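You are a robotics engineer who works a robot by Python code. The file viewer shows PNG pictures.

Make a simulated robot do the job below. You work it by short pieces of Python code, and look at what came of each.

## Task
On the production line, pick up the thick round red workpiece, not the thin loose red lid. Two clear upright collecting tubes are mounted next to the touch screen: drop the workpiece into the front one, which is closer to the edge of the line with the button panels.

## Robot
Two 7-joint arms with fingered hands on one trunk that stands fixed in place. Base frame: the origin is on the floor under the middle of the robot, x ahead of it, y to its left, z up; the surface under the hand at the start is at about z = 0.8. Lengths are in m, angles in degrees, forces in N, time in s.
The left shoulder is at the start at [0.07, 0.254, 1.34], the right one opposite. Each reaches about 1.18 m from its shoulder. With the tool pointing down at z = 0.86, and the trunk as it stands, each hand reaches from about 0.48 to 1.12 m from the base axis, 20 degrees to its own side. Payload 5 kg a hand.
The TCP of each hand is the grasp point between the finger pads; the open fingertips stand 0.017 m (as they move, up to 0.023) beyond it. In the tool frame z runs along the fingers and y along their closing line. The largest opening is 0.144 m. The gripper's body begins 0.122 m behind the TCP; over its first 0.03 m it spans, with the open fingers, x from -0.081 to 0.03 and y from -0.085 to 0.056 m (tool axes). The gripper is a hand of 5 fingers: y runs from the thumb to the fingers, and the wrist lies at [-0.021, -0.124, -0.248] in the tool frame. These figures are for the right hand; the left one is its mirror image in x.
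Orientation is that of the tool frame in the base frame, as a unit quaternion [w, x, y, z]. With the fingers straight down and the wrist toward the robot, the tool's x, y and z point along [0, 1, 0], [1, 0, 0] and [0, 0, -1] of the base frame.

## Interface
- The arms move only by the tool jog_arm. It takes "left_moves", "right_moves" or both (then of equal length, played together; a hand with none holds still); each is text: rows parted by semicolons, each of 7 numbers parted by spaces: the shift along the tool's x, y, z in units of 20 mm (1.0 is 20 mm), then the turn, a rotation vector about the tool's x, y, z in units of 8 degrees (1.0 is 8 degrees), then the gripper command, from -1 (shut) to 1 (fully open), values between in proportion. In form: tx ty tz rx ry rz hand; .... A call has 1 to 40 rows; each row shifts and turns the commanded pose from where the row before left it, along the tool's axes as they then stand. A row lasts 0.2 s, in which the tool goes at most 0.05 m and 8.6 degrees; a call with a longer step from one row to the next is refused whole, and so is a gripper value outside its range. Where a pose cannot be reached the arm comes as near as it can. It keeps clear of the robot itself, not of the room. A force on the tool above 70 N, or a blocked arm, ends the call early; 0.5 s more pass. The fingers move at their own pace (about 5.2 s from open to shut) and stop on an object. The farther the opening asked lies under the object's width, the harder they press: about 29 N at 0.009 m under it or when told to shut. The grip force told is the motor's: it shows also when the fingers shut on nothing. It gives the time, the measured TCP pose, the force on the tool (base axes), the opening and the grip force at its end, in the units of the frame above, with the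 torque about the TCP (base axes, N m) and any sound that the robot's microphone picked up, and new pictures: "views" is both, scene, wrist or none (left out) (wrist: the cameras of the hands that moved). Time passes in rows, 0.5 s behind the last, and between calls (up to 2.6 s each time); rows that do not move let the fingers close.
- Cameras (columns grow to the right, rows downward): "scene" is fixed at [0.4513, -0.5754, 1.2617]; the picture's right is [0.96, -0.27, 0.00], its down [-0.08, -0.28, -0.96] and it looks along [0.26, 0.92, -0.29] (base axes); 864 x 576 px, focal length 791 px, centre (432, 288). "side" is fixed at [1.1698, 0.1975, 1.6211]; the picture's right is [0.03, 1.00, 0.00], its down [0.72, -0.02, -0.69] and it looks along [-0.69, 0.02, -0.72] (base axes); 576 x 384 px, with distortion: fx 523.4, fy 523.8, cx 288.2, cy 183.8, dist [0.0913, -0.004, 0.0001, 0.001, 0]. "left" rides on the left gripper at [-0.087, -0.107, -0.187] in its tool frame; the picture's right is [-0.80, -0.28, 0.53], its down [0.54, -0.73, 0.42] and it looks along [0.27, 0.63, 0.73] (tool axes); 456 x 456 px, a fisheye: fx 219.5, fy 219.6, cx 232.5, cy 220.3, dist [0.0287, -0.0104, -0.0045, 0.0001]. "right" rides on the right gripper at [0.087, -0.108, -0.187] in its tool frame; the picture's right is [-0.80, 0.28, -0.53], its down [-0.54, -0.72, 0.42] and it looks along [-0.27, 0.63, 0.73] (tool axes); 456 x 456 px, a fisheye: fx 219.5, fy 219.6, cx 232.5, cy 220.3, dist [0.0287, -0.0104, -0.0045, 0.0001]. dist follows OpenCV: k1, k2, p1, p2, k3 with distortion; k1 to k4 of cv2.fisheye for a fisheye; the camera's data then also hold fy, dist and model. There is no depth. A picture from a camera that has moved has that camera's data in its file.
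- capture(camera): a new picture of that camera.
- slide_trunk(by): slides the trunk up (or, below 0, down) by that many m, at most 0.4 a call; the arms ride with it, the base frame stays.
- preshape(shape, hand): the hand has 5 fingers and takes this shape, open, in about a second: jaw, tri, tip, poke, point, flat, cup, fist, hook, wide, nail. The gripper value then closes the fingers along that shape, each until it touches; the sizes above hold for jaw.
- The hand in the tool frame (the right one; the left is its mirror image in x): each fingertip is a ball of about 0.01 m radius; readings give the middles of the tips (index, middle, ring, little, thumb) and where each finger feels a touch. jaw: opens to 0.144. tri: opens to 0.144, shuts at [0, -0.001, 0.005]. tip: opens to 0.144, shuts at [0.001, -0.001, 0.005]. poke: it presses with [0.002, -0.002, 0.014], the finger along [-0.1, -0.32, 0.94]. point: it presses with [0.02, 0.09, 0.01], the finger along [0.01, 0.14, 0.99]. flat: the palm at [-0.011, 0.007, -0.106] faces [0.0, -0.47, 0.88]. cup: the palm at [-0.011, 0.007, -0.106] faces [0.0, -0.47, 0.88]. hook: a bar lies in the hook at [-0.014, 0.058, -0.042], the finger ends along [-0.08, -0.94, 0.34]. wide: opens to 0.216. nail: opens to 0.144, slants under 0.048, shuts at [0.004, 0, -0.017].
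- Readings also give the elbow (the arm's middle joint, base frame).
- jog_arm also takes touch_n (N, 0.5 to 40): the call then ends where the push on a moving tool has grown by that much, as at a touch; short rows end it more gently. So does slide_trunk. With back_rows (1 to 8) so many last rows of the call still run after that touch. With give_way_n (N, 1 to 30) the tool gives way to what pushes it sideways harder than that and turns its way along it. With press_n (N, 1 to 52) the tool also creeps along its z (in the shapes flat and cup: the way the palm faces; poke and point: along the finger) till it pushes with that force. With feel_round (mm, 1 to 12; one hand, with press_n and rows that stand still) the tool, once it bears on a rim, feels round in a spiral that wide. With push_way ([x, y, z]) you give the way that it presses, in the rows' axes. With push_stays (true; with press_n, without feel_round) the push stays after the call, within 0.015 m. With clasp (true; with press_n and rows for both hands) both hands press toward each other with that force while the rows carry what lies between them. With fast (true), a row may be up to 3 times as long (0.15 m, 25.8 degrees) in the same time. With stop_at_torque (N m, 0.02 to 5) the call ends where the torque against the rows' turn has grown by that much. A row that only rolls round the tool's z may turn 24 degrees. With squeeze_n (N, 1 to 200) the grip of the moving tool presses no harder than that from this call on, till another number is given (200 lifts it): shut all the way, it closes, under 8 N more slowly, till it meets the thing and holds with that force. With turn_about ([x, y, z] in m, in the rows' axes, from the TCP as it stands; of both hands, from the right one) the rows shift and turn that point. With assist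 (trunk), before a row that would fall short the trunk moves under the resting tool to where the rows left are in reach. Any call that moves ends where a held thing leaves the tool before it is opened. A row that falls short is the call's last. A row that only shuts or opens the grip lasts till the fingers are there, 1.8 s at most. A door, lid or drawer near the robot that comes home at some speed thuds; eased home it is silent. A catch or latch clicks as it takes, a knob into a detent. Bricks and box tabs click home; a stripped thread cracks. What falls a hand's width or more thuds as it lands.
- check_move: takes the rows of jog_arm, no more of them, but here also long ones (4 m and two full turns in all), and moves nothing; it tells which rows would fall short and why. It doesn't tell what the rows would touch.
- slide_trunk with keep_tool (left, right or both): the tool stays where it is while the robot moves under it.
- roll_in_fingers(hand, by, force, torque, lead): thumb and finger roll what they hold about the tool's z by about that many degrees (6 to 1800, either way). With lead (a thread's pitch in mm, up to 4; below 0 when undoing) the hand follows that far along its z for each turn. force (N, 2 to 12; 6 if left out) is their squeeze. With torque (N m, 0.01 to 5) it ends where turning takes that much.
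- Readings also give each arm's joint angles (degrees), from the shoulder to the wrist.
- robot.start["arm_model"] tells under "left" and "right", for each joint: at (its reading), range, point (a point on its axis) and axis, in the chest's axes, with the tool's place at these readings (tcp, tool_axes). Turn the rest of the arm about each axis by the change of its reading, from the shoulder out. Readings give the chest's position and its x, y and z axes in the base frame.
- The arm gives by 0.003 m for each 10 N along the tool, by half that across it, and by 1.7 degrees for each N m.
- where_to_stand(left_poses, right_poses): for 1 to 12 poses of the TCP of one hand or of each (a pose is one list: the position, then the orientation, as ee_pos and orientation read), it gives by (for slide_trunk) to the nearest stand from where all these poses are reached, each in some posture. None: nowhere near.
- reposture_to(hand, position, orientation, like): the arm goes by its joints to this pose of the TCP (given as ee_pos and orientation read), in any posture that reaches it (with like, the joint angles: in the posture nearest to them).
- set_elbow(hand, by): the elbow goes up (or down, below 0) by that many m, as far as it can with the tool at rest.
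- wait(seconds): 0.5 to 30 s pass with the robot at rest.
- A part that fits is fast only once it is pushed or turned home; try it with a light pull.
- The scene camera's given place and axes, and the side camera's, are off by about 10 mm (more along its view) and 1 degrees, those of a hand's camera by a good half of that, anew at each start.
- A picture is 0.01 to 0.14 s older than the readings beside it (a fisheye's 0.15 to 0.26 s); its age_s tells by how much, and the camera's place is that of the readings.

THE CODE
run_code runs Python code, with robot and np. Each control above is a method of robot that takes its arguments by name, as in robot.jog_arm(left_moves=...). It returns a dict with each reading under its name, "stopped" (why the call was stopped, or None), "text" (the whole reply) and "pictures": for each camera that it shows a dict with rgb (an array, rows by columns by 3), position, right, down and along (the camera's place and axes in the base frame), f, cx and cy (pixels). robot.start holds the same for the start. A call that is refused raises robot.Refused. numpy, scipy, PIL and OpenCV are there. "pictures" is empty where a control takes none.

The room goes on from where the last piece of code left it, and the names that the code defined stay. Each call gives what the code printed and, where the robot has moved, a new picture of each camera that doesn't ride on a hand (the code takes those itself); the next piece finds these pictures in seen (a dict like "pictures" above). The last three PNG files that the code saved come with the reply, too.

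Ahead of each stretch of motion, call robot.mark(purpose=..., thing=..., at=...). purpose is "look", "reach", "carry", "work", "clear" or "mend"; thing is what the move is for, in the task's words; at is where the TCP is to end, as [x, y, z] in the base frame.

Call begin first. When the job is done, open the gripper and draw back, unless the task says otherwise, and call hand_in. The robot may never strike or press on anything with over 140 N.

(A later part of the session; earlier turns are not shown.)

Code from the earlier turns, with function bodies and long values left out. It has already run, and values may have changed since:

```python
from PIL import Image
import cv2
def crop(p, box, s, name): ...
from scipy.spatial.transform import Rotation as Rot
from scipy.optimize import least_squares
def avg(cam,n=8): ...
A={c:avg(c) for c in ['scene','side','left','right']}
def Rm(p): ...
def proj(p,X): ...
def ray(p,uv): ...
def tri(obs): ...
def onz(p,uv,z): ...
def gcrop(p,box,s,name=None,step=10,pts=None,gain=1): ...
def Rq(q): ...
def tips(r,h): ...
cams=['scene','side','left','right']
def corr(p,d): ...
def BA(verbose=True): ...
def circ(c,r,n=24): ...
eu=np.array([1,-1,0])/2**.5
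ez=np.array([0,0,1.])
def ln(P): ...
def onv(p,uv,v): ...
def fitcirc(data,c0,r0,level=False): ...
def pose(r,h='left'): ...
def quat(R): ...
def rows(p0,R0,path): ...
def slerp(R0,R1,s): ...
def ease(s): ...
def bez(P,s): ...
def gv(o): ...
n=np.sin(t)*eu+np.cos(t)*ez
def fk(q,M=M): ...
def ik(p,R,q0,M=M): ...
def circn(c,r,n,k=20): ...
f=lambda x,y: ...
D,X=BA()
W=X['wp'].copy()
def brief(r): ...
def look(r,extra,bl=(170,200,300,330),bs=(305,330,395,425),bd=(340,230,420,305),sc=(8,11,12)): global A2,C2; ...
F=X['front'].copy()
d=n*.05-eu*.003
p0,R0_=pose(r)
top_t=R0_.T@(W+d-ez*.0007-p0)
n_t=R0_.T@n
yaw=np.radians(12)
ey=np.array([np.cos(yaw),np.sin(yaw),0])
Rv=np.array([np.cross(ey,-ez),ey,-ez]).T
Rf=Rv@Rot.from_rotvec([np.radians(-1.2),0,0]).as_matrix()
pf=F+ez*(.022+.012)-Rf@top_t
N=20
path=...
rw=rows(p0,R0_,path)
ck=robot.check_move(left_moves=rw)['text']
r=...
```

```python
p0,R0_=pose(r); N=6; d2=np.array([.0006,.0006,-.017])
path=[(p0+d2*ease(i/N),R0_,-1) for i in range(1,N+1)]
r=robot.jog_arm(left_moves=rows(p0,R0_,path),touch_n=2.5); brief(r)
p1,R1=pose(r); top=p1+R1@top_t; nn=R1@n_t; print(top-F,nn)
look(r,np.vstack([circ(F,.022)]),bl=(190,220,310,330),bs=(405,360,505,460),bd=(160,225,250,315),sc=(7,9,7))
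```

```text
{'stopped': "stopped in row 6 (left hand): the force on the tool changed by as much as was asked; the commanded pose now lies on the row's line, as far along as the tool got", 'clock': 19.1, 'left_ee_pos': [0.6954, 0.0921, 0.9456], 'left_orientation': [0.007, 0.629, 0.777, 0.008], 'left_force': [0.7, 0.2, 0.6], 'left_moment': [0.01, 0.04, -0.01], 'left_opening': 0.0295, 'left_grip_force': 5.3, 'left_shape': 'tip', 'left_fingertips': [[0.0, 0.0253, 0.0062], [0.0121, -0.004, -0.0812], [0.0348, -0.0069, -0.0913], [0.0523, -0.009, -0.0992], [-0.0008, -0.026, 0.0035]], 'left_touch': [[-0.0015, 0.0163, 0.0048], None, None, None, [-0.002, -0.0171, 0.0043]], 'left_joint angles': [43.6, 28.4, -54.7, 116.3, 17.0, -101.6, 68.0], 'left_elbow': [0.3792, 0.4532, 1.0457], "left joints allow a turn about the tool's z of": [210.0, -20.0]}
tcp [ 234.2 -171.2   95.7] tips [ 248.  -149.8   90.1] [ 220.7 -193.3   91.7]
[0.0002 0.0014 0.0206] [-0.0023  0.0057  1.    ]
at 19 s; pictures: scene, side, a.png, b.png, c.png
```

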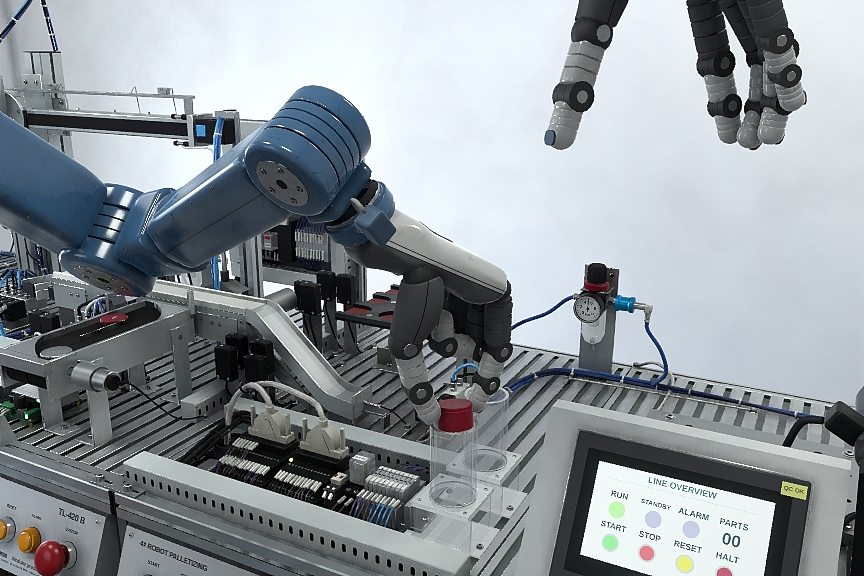

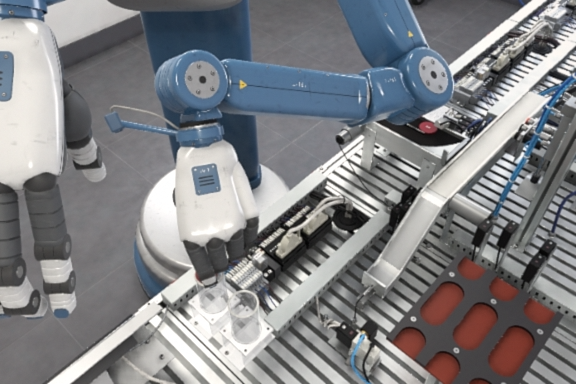

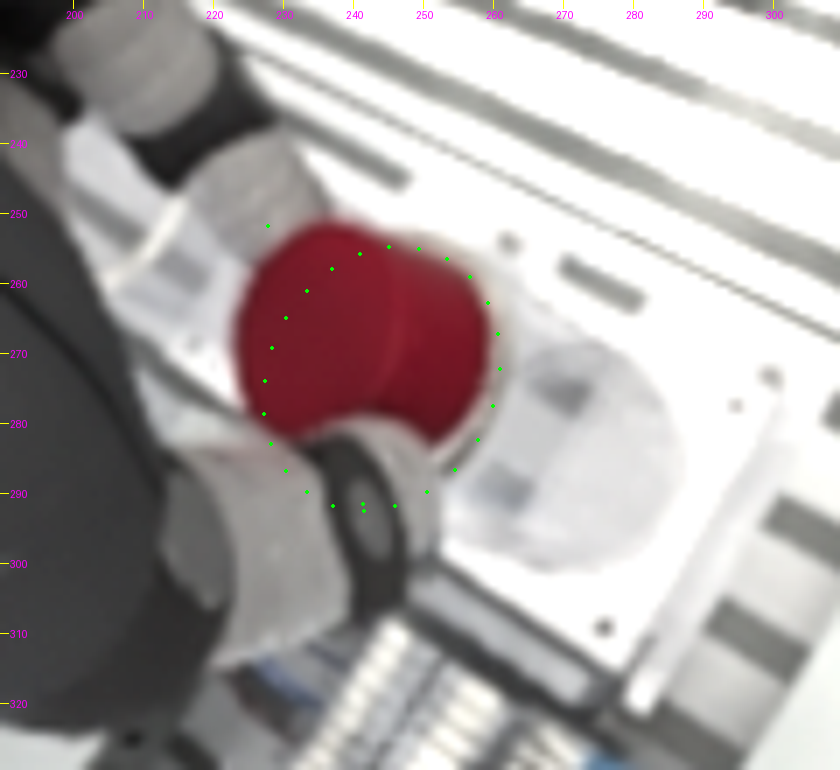

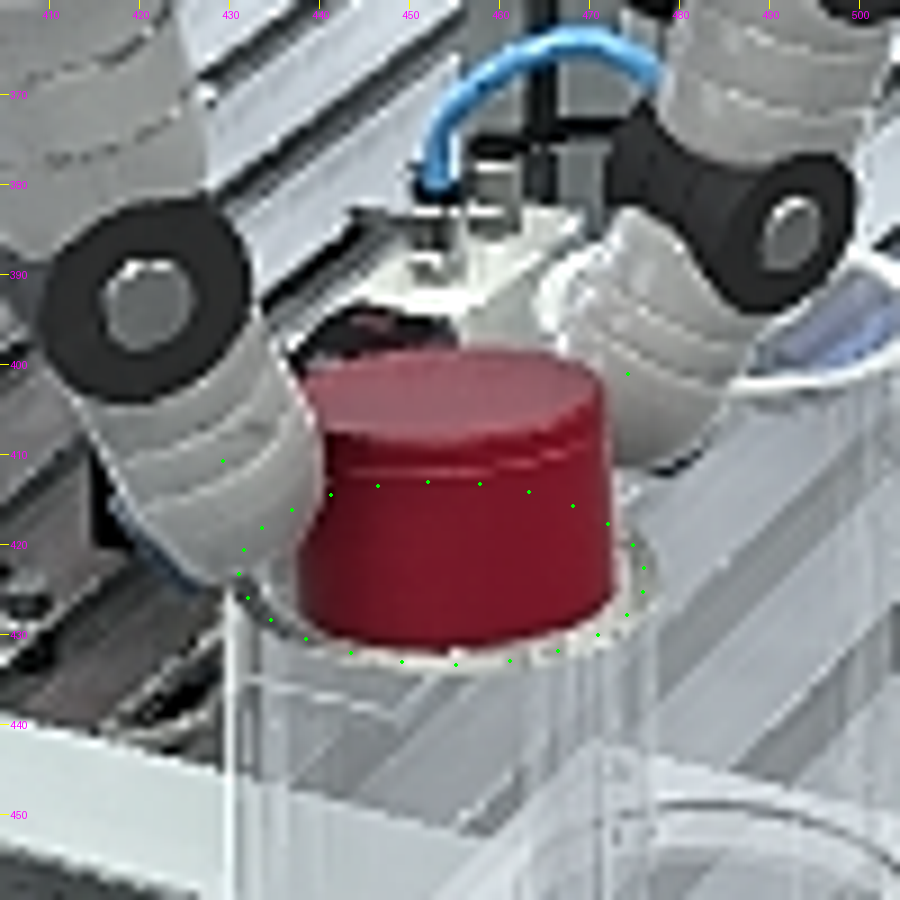

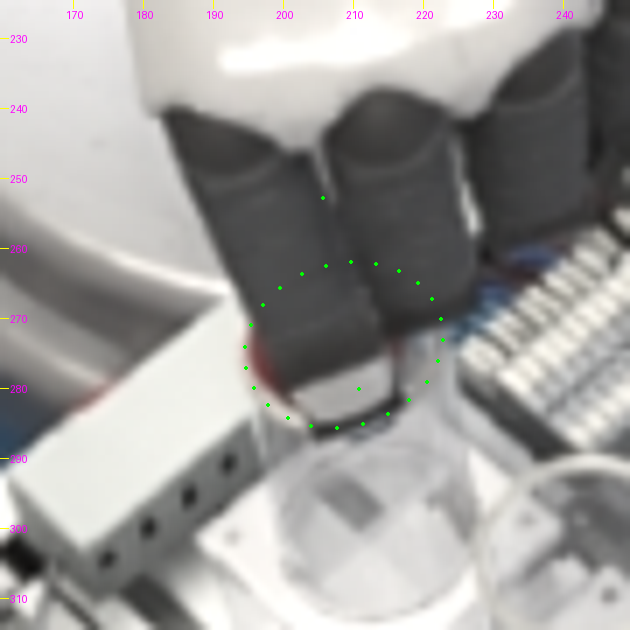

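```python
A2={c:avg(c,14) for c in cams}; C2={c:corr(A2[c],D[c]) for c in cams}
gcrop(C2['left'],(210,240,280,305),15,'a.png')
gcrop(C2['scene'],(420,388,488,444),17,'b.png')
gcrop(C2['side'],(185,255,230,295),20,'c.png')
```

```text
at 19 s; pictures: a.png, b.png, c.png
```

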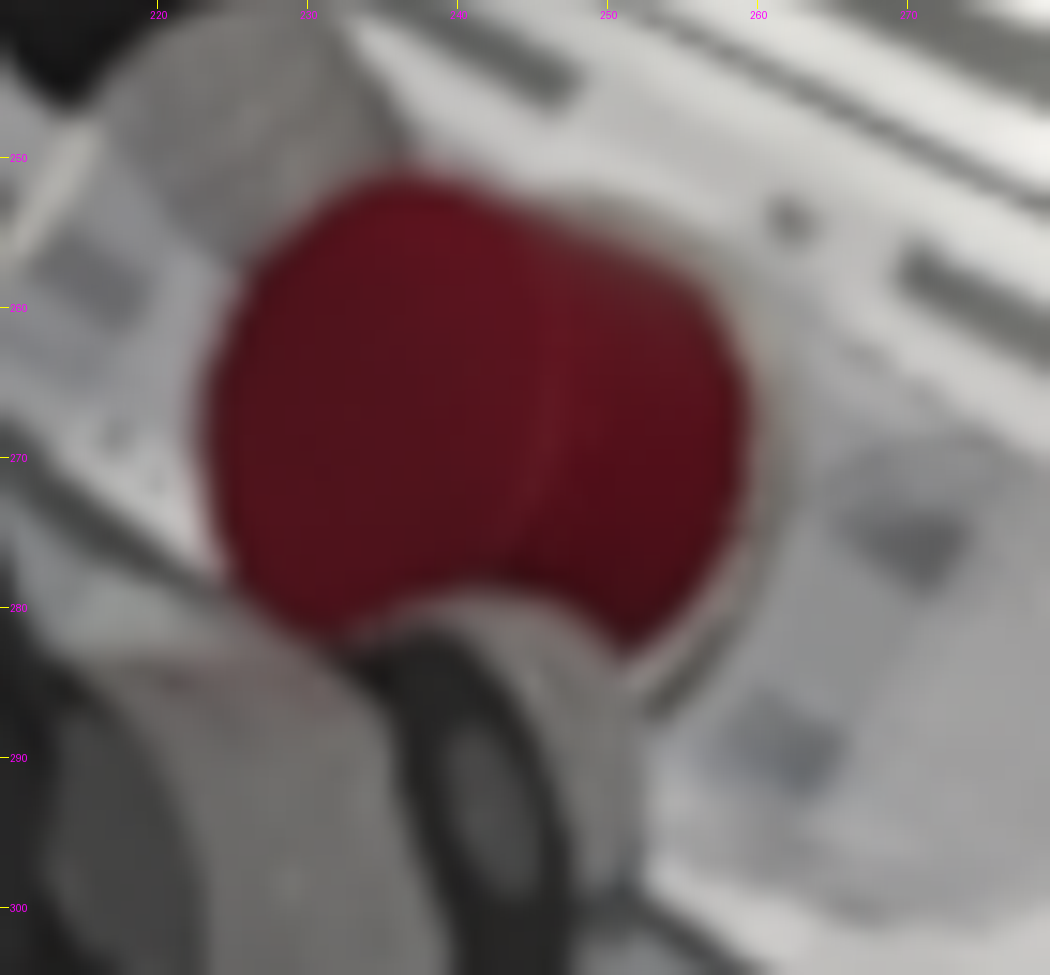

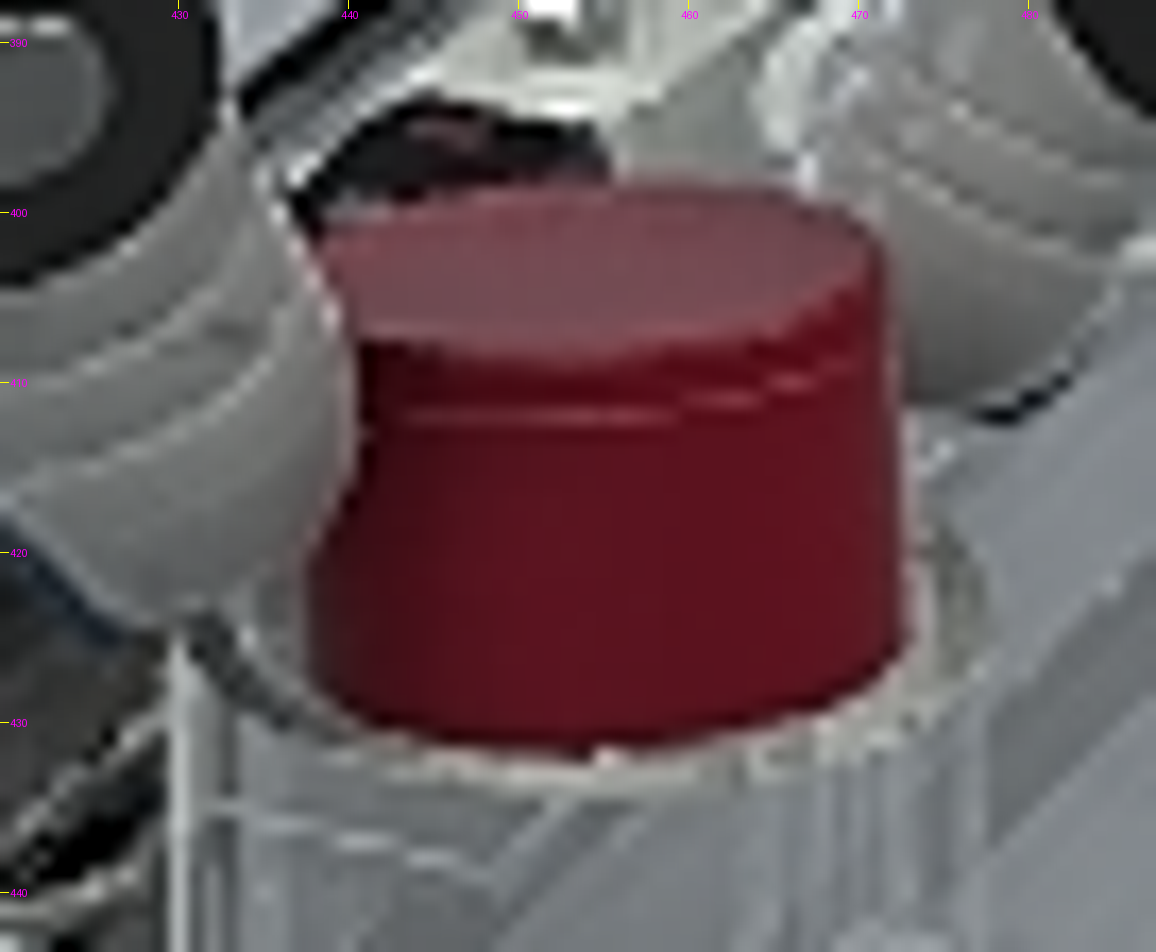

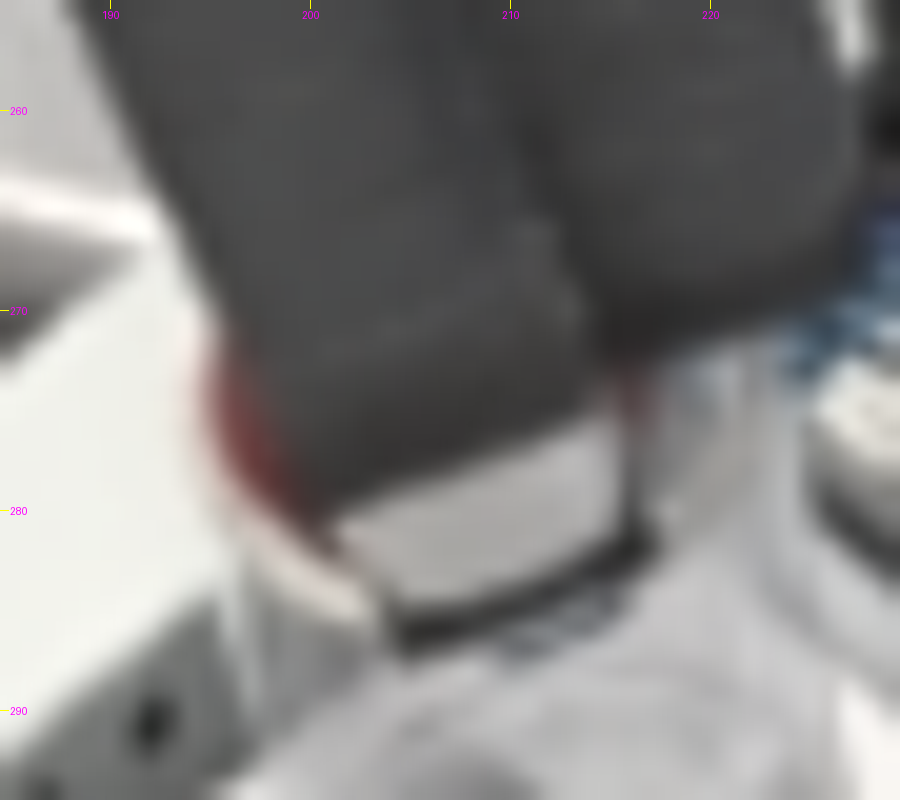

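```python
def cv(pts,o,s): return np.array([(o[0]+x/s-.5,o[1]+y/s-.5) for x,y in pts])
def dpoly(P,poly):
    c=poly.astype(np.float32).reshape(-1,1,2)
    a=poly; b=np.roll(poly,-1,0); out=[]
    for p in P:
        t=np.clip(((p-a)*(b-a)).sum(1)/(((b-a)**2).sum(1)+1e-12),0,1); dd=np.linalg.norm(a+t[:,None]*(b-a)-p,axis=1).min()
        out.append(dd*(1 if cv2.pointPolygonTest(c,(float(p[0]),float(p[1])),False)<0 else -1))
    return np.array(out)
from scipy.spatial import ConvexHull
# tube rim from the start pictures
rs=cv([(782,1075),(830,1025),(939,1005),(1050,1027),(1098,1077),(1050,1125),(939,1144),(830,1122)],(320,270),7)
rd=cv([(126,272),(148,231),(198,214),(248,232),(266,270),(245,311),(194,329),(145,311)],(170,220),5)
x,sd=fitcirc([(C2['scene'],rs),(C2['side'],rd)],F,.022,level=True); print('rim',x,sd,F); Fc=x[:3]; rr=x[3]
rl=cv([(600,208),(700,255),(765,350),(778,470),(755,580),(680,695)],(210,240),15)
dat=dict(
 scene=dict(sil=cv([(400,205),(550,183),(700,180),(820,200),(885,270),(898,450),(908,610),(860,685),(750,725),(600,750),(450,742),(350,712),(306,640),(306,580)],(420,388),17),
            top=cv([(380,343),(480,356),(580,358),(700,340),(800,312),(860,272)],(420,388),17)),
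 left=dict(sil=cv([(400,172),(310,215),(240,300),(203,420),(220,550),(280,620),(520,208),(620,248),(710,305),(752,420),(732,550),(660,640)],(210,240),15),
           top=cv([(520,260),(540,380),(515,510)],(210,240),15)),
 side=dict(sil=cv([(212,345),(203,410),(235,490),(310,552),(652,400)],(185,255),20),top=[]))
def fitcyl(dat,rl,x0):
    def model(x):
        nn=np.array([x[3],x[4],1]); nn/=np.linalg.norm(nn); return circn(x[:3],x[5],nn,72),circn(x[:3]-nn*x[6],x[5],nn,72),nn
    def f(x):
        t,b,nn=model(x); res=[]
        for c,dd in dat.items():
            off=x[7:9] if c=='left' else 0
            pt=proj(C2[c],t)+off; al=np.vstack([pt,proj(C2[c],b)+off]); hull=al[ConvexHull(al).vertices]
            res+=list(dpoly(dd['sil'],hull))+list(dpoly(dd['top'],pt))
        res+=list(dpoly(rl,proj(C2['left'],circ(Fc,rr,72))+x[7:9]))
        return np.array(res)
    s=least_squares(f,np.r_[x0,0,.05,.017,.022,0,0],x_scale=[.001]*3+[.03]*2+[.001]*2+[1,1],diff_step=None)
    x=s.x; t,b,nn=model(x)
    print('top',(x[:3]-Fc)*1000,'bottom',(x[:3]-nn*x[6]-Fc)*1000,'tilt',np.degrees(x[3:5]),'r,h',x[5:7],'off',x[7:],'rms',s.fun.std()); return x,nn
xw,nw=fitcyl(dat,rl,top)
# rim profile
im=A['scene']['rgb'].astype(float).mean(2); print(im[423,426:438].round(),im[423,470:482].round(), np.linalg.norm(Fc-C2['scene']['position']), (Fc-C2['scene']['position'])@C2['scene']['along']/791.3)
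```

```text
rim [0.6968 0.0907 0.9229 0.0216 0.     0.    ] 0.5267635108845937 [0.6966 0.0906 0.9228]
top [-0.1851 -0.0195 20.9795] bottom [ 0.4882 -3.9764 -1.5408] tilt [-1.7129 10.0671] r,h [0.0168 0.0229] off [ 0.8441 -1.4956] rms 0.3499590523061869
[ 46.  28.   0.  49. 255. 238. 253. 134.  91.  93. 149. 133.] [136. 122. 150. 140. 121. 253. 224. 239. 141. 123. 131. 134.] 0.7828338453798854 0.000974903216450939
at 19 s; pictures: none, as the robot has not moved
```

```python
p0,R0_=pose(r)
ax=np.cross(nw,ez); ang=np.arcsin(np.linalg.norm(ax)); ax/=np.linalg.norm(ax); ang*=.92
piv=p0+R0_@top_t; sh=np.array([0.0002,.0004,.003]); N=6; path=[]
for i in range(1,N+1):
    Q=Rot.from_rotvec(ax*ang*ease(i/N)).as_matrix()
    path.append((piv+Q@(p0-piv)+sh*ease(i/3),Q@R0_,-1))
robot.mark(purpose='mend',thing='thick round red workpiece, caught on the front tube rim',at=[float(a) for a in path[-1][0]])
r=robot.jog_arm(left_moves=rows(p0,R0_,path)); brief(r)
def look2():
    global A2,C2
    A2={c:avg(c,14) for c in cams}; C2={c:corr(A2[c],D[c]) for c in cams}
    gcrop(C2['left'],(210,240,280,305),15,'a.png')
    gcrop(C2['scene'],(420,388,488,444),17,'b.png')
    gcrop(C2['side'],(185,255,230,295),20,'c.png')
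look2()
```

```text
{'stopped': None, 'clock': 21.5, 'left_ee_pos': [0.6955, 0.0923, 0.9482], 'left_orientation': [-0.054, 0.627, 0.775, 0.062], 'left_force': [0.0, 0.7, 0.3], 'left_moment': [0.01, 0.03, 0.0], 'left_opening': 0.0301, 'left_grip_force': 4.6, 'left_shape': 'tip', 'left_fingertips': [[0.0, 0.0253, 0.0062], [0.012, -0.0039, -0.0801], [0.0343, -0.0078, -0.09], [0.0522, -0.0084, -0.0986], [0.0011, -0.0271, 0.0039]], 'left_touch': [[-0.0012, 0.0169, 0.005], None, None, None, [-0.0009, -0.0181, 0.0035]], 'left_joint angles': [47.6, 25.0, -59.2, 113.2, 14.4, -109.1, 64.9], 'left_elbow': [0.4032, 0.4213, 1.0583], "left joints allow a turn about the tool's z of": [200.0, -10.0]}
tcp [ 234.1 -171.    98.3] tips [ 247.1 -149.1   92.9] [ 217.9 -192.6   93.9]
at 22 s; pictures: scene, side, a.png, b.png, c.png
```

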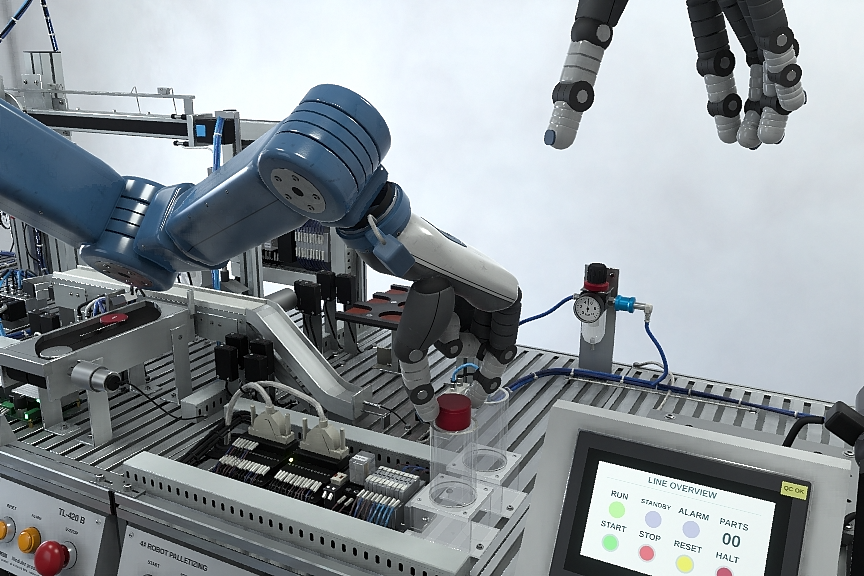

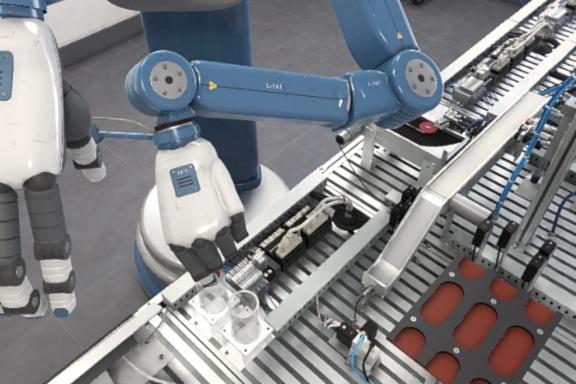

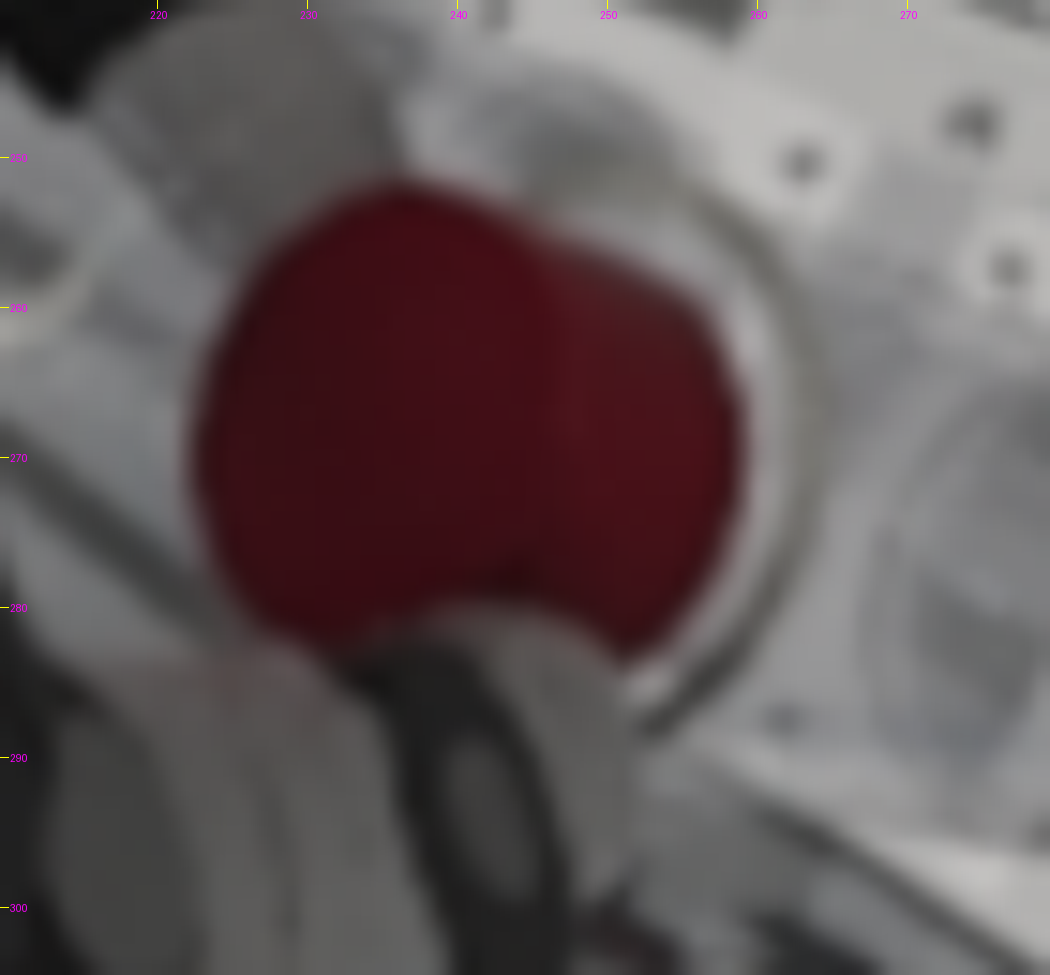

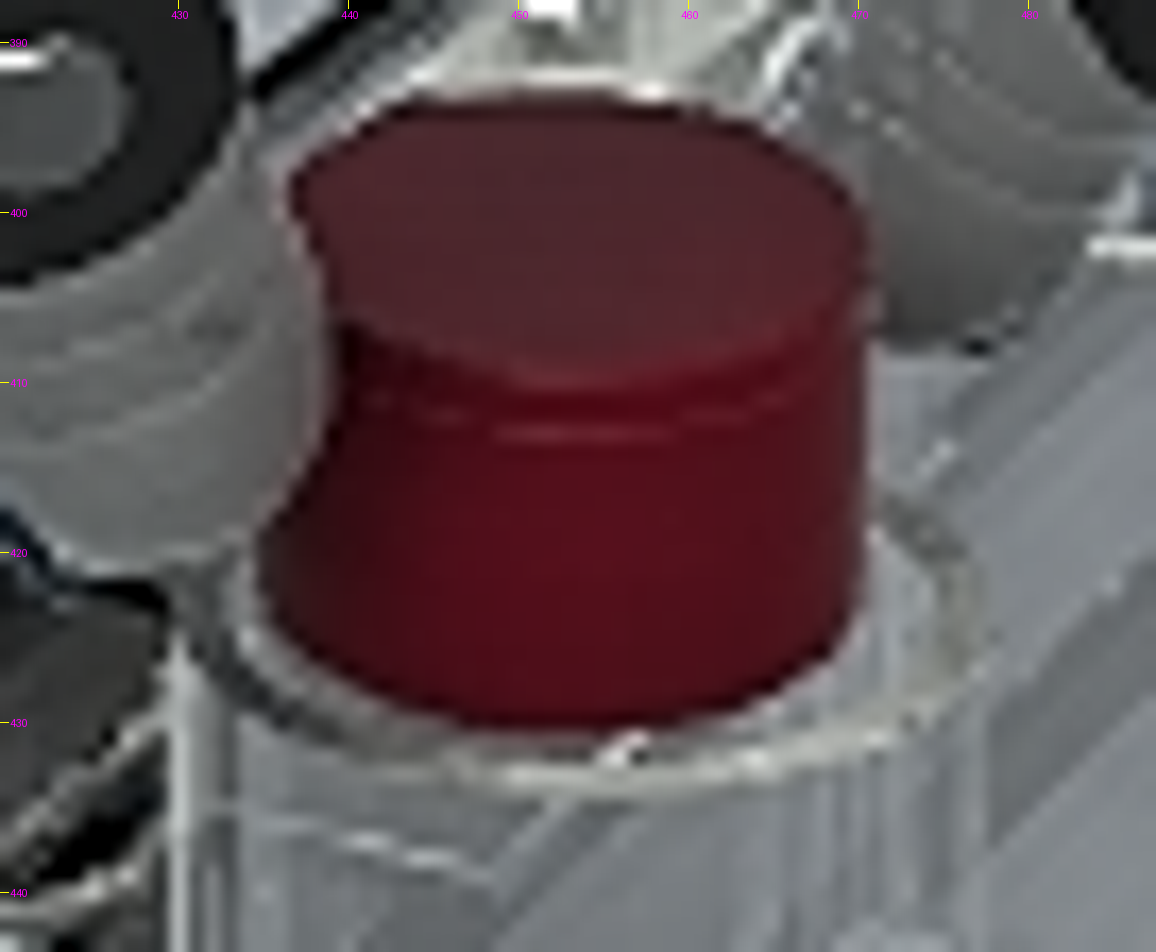

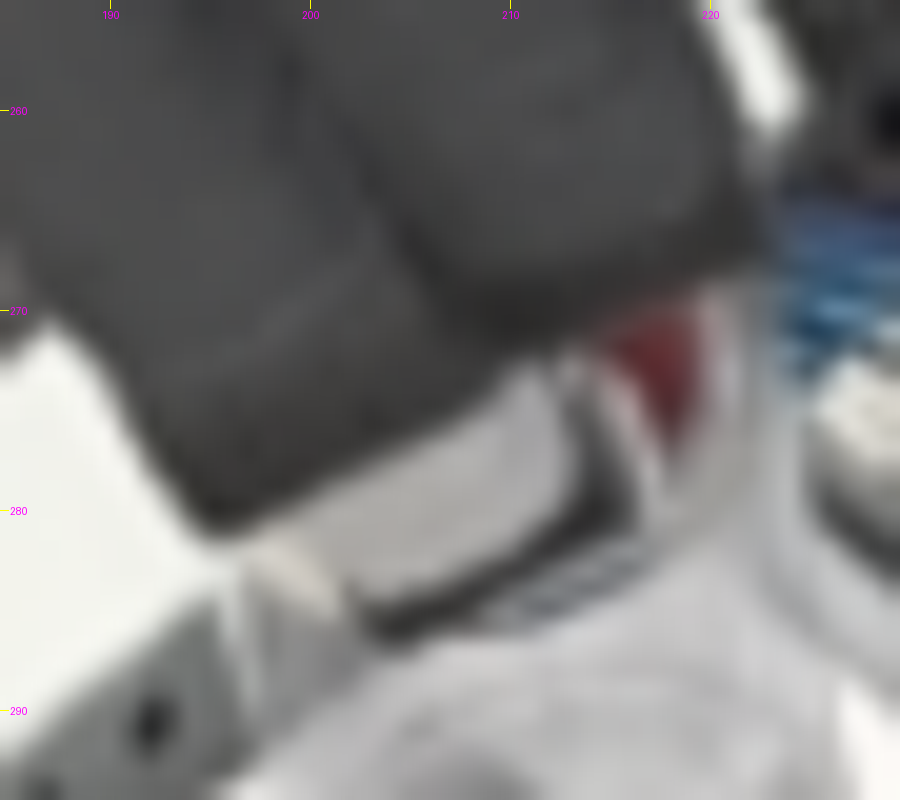

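```python
rl=cv([(600,180),(700,210),(770,275),(808,380),(805,490),(775,590),(720,680),(660,725)],(210,240),15)
dat=dict(
 scene=dict(sil=cv([(300,175),(420,106),(550,92),(700,103),(800,150),(866,230),(868,400),(866,590),(810,665),(720,716),(570,736),(430,722),(320,668),(256,580)],(420,388),17),
            top=cv([(370,325),(460,362),(570,375),(700,358),(800,322)],(420,388),17)),
 left=dict(sil=cv([(410,180),(310,220),(232,305),(190,450),(215,570),(280,642),(520,222),(620,262),(710,320),(748,450),(722,570),(660,650)],(210,240),15),
           top=cv([(530,270),(552,390),(530,510)],(210,240),15)),
 side=dict(sil=cv([(700,320),(703,380),(688,440)],(185,255),20),top=[]))
xw,nw=fitcyl(dat,rl,xw[:3])
```

```text
top [-1.0063  0.1023 23.2937] bottom [-0.7669  1.0213  0.2626] tilt [-0.5955 -2.2864] r,h [0.0168 0.0231] off [-0.5542 -0.4602] rms 0.30582034943518205
at 22 s; pictures: none, as the robot has not moved
```

```python
p0,R0_=pose(r); N=5
path=[(p0+np.array([.0008,-.0005,0])*ease(i/2)+ez*-.006*ease(i/N),R0_,-1) for i in range(1,N+1)]
robot.mark(purpose='carry',thing='thick round red workpiece into the front collecting tube',at=[float(a) for a in path[-1][0]])
r=robot.jog_arm(left_moves=rows(p0,R0_,path),touch_n=2.5); brief(r)
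look2()
```

```text
{'stopped': None, 'clock': 22.7, 'left_ee_pos': [0.6965, 0.0921, 0.9417], 'left_orientation': [-0.054, 0.627, 0.775, 0.062], 'left_force': [0.7, 0.1, -1.2], 'left_moment': [0.02, 0.01, -0.02], 'left_opening': 0.0301, 'left_grip_force': 4.3, 'left_shape': 'tip', 'left_fingertips': [[0.0004, 0.0246, 0.0051], [0.012, -0.0039, -0.0801], [0.0343, -0.0078, -0.09], [0.0522, -0.0084, -0.0986], [-0.0001, -0.0263, 0.0044]], 'left_touch': [[-0.0008, 0.0166, 0.0047], None, None, None, [-0.0026, -0.018, 0.0036]], 'left_joint angles': [47.2, 25.0, -59.4, 112.9, 14.0, -108.6, 65.0], 'left_elbow': [0.4055, 0.4255, 1.0567], "left joints allow a turn about the tool's z of": [200.0, -10.0]}
tcp [ 234.9 -170.4   91.8] tips [ 247.4 -149.    87.6] [ 220.1 -192.    86.7]
at 23 s; pictures: scene, side, a.png, b.png, c.png
```

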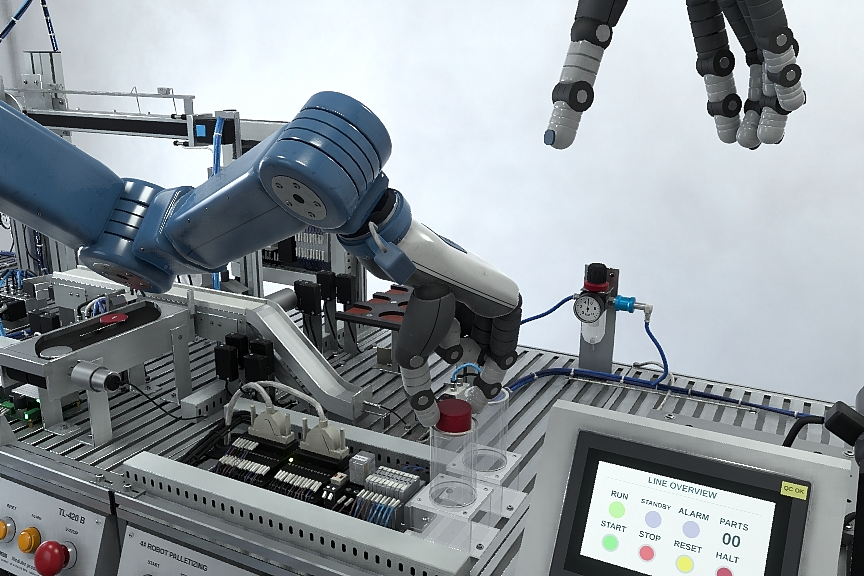

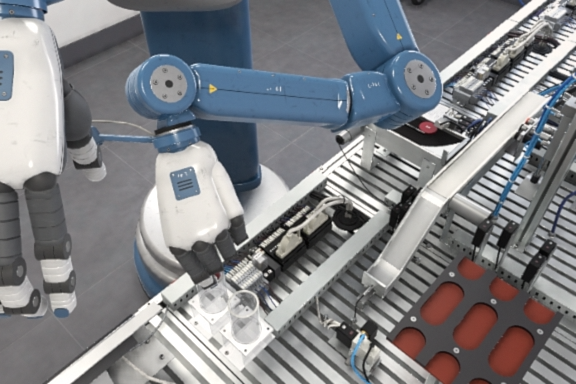

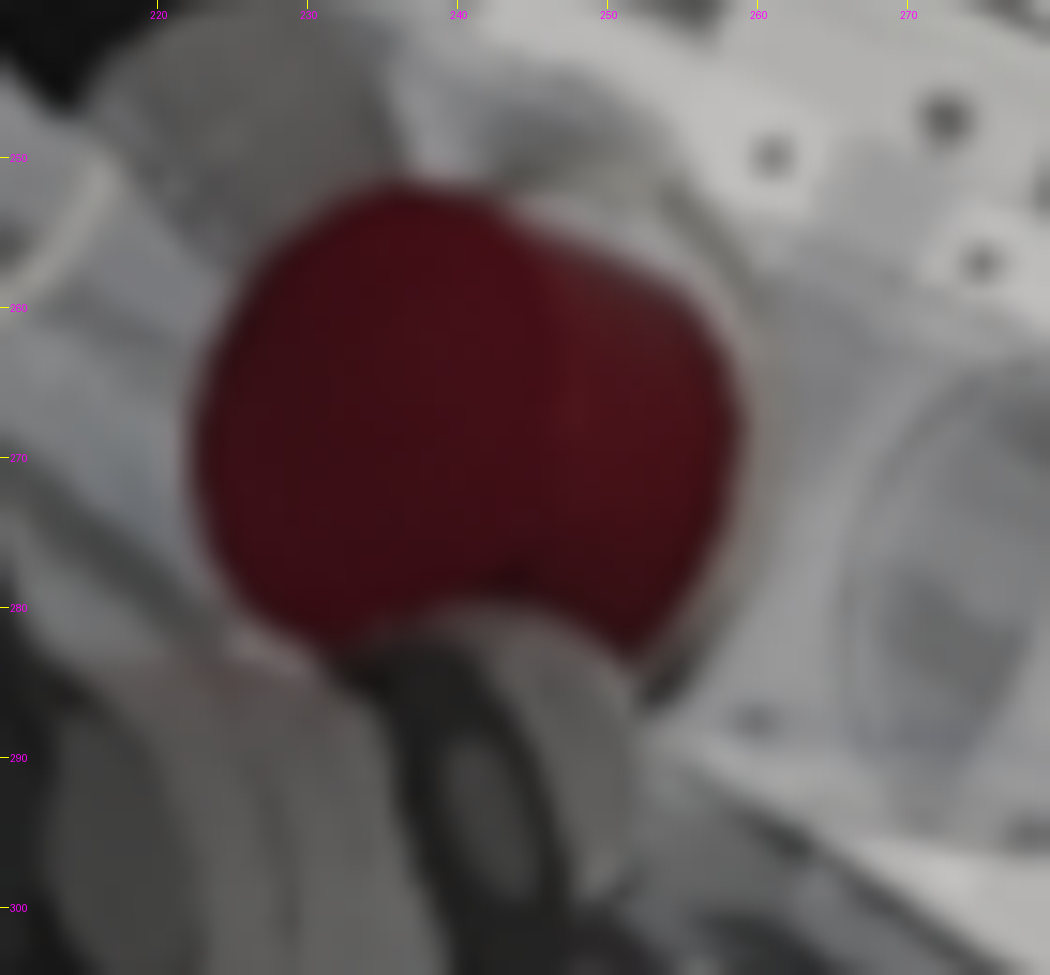

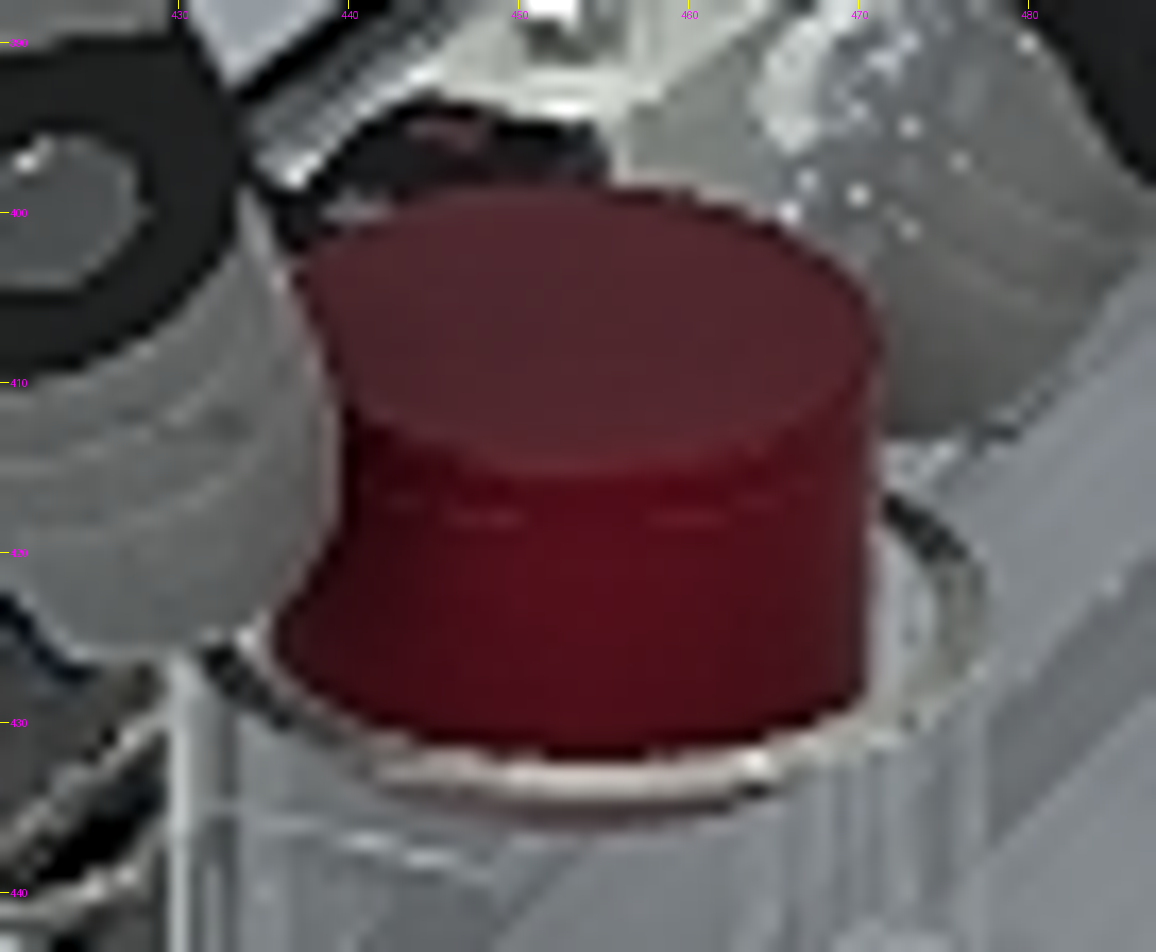

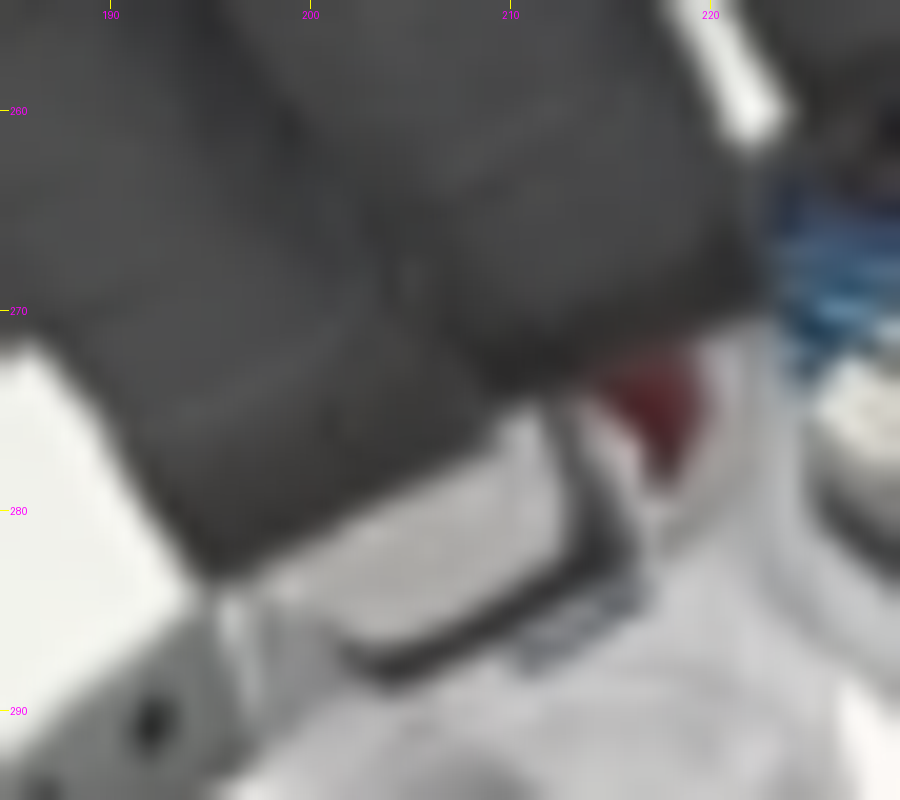

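```python
p0,R0_=pose(r); pe=p0+np.array([-.03,.05,.11])
robot.mark(purpose='clear',thing='thick round red workpiece in the front collecting tube',at=[float(a) for a in pe])
g=gv(.052)
r=robot.jog_arm(left_moves='0 0 0 0 0 0 %.3f'%g); print(r['text'])
A2={c:avg(c,6) for c in cams}
gcrop(A2['scene'],(400,380,540,570),6,'a.png'); gcrop(A2['left'],(190,220,330,340),7,'b.png')
```

```text
clock: 24.4
left_ee_pos: [0.697, 0.0925, 0.9416]
left_orientation: [-0.054, 0.627, 0.775, 0.062]
left_force: [-0.1, 0.4, -0.6]
left_mean force: [0.01, 0.02, -0.1]
left_moment: [0.04, 0.04, -0.01]
left_opening: 0.0512
left_grip_force: 0.1
left_shape: tip
left_fingertips: [[0.0004, 0.0356, 0.0058], [0.012, -0.0053, -0.0682], [0.0355, -0.0113, -0.0795], [0.0515, -0.0116, -0.0881], [0.0001, -0.0372, 0.0049]]
left_joint angles: [47.2, 25.0, -59.4, 112.8, 14.0, -108.6, 64.9]
left_elbow: [0.4055, 0.4255, 1.0567]
right_ee_pos: [0.8335, 0.0023, 1.2105]
right_orientation: [0.001, 0.708, 0.706, -0.001]
right_force: [-0.1, -0.3, 0.8]
right_mean force: [0.03, 0.08, 0.15]
right_moment: [-0.03, -0.01, -0.04]
right_opening: 0.1436
right_grip_force: 0.1
right_shape: jaw
right_fingertips: [[0.0095, 0.0806, 0.0053], [-0.0161, 0.0821, 0.0068], [-0.0393, 0.083, -0.0007], [-0.0615, 0.0796, -0.0263], [-0.0007, -0.0833, 0.0026]]
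right_joint angles: [100.4, 23.1, -89.1, 90.5, -115.0, 80.9, -110.8]
right_elbow: [0.5086, -0.4058, 1.4215]
left joints allow a turn about the tool's z of: [200.0, -10.0]
trunk travel left (down, up): [-0.437, 0.503]
chest position: [0.0094, 0.0004, 1.3412]
chest axes: [[1.0, 0.0, -0.0063], [0.0, 1.0, -0.0002], [0.0063, 0.0002, 1.0]]
heard: thud
at 24 s; pictures: scene, side, a.png, b.png
```

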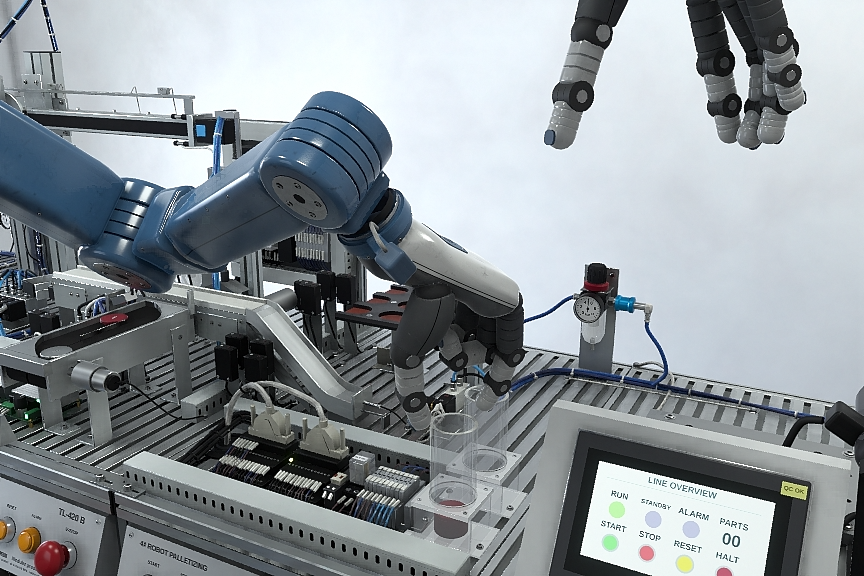

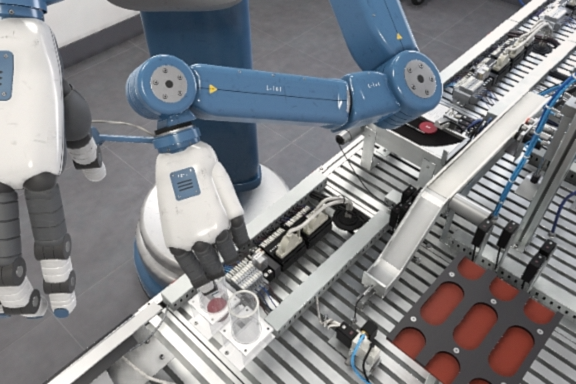

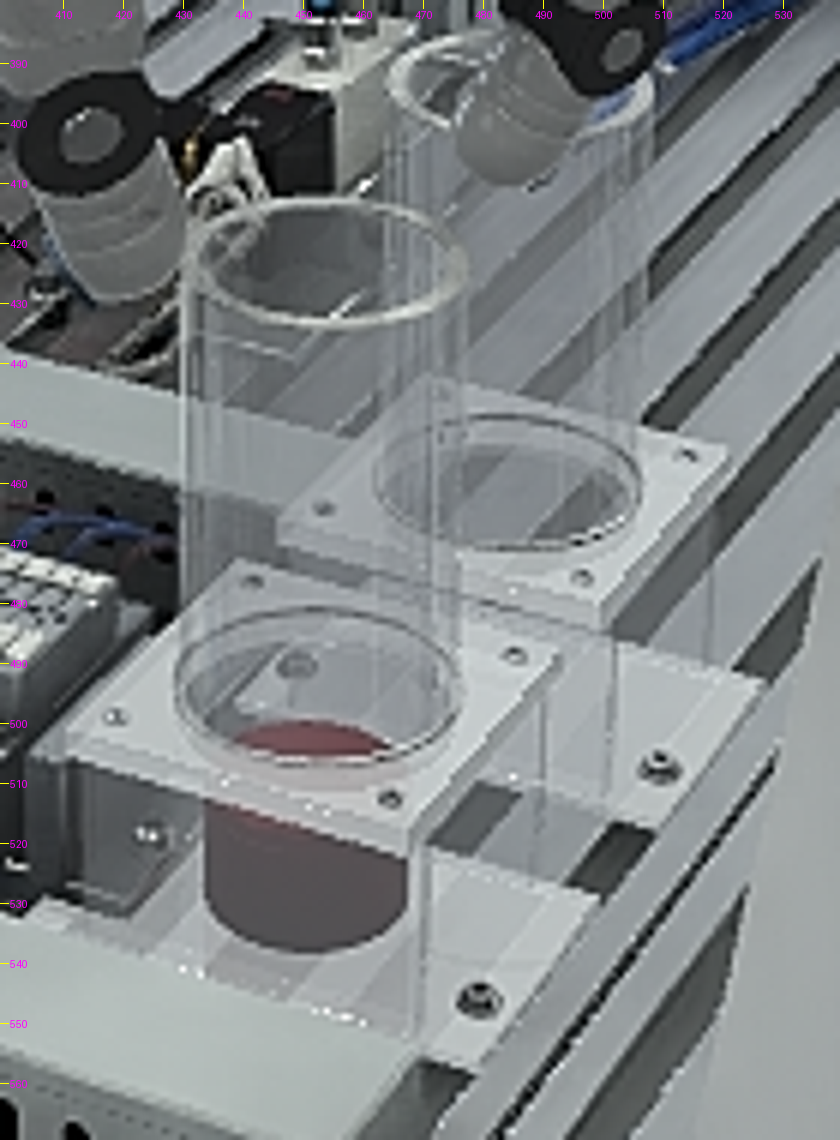

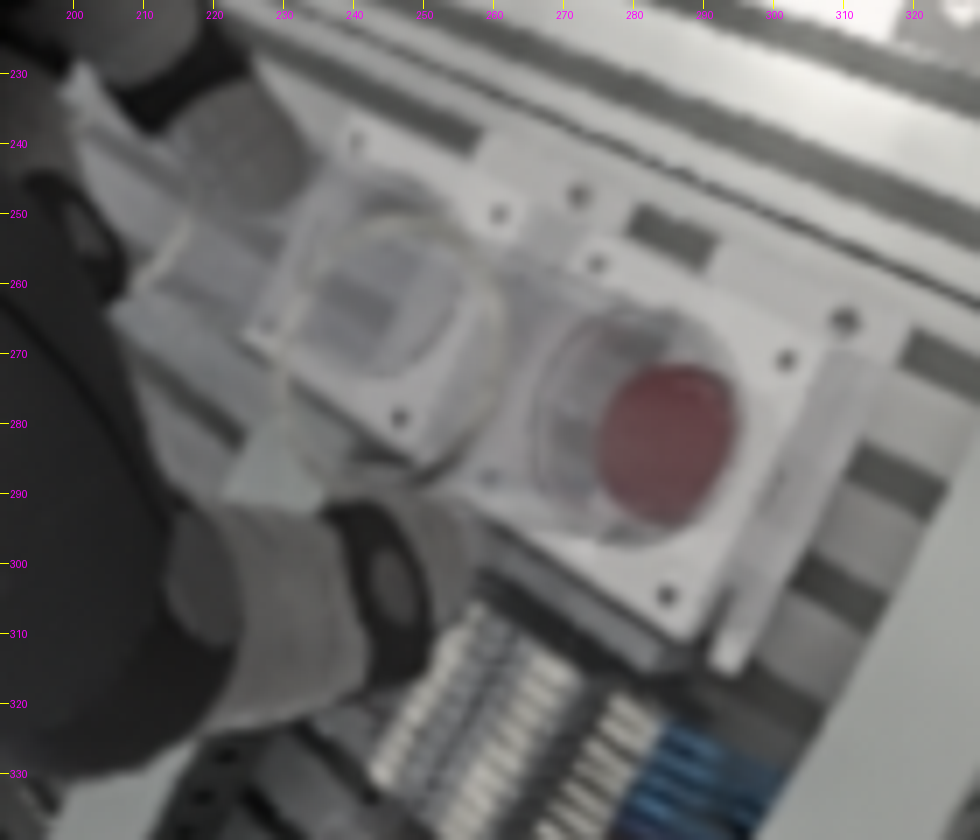

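```python
p0,R0_=pose(r); pe=p0+np.array([-.02,.09,.13]); N=12
robot.mark(purpose='clear',thing='front collecting tube',at=[float(a) for a in pe])
Re=np.array([[0,1,0],[1,0,0],[0,0,-1.]]).T
path=[(bez([p0,p0+ez*.08,pe],ease(i/N)),slerp(R0_,Re,ease((i-1)/(N-1))),g if i<3 else 1) for i in range(1,N+1)]
rw=rows(p0,R0_,path); ck=robot.check_move(left_moves=rw)['text']; print(ck)
if ck.startswith('every'):
    r=robot.jog_arm(left_moves=rw); brief(r)
A3={c:avg(c,6) for c in cams}; C3={c:corr(A3[c],D[c]) for c in cams}
gcrop(C3['right'],(50,270,150,390),8,'a.png')
Image.fromarray(np.vstack([A['side']['rgb'],A3['side']['rgb']])).resize((1152,1536),Image.LANCZOS).save('b.png')
gcrop(C3['scene'],(400,380,540,570),5,'c.png')
```

```text
every row is in reach
left fingertips at the last pose, as now bent (base frame): [[0.712, 0.181, 1.066], [0.671, 0.193, 1.14], [0.665, 0.216, 1.152], [0.664, 0.233, 1.16], [0.639, 0.182, 1.067]]
{'stopped': None, 'clock': 28.0, 'left_ee_pos': [0.676, 0.18, 1.0722], 'left_orientation': [0.0, 0.708, 0.707, 0.001], 'left_force': [-0.1, -0.8, 0.5], 'left_moment': [0.0, -0.05, 0.02], 'left_opening': 0.1381, 'left_grip_force': 0.0, 'left_shape': 'tip', 'left_fingertips': [[-0.0002, 0.0815, 0.0038], [0.0125, -0.006, -0.0675], [0.035, -0.0103, -0.0789], [0.0509, -0.0119, -0.0886], [-0.0006, -0.0818, 0.003]], 'left_joint angles': [48.2, 39.4, -41.8, 125.3, 37.2, -102.4, 53.5], 'left_elbow': [0.37, 0.532, 1.1104], "left joints allow a turn about the tool's z of": [230.0, -100.0]}
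tcp [ 158.3 -122.7  222.3] tips [216.1 -65.3 218.7] [ 100.8 -180.9  219.2]
at 29 s; pictures: scene, side, a.png, b.png, c.png
```

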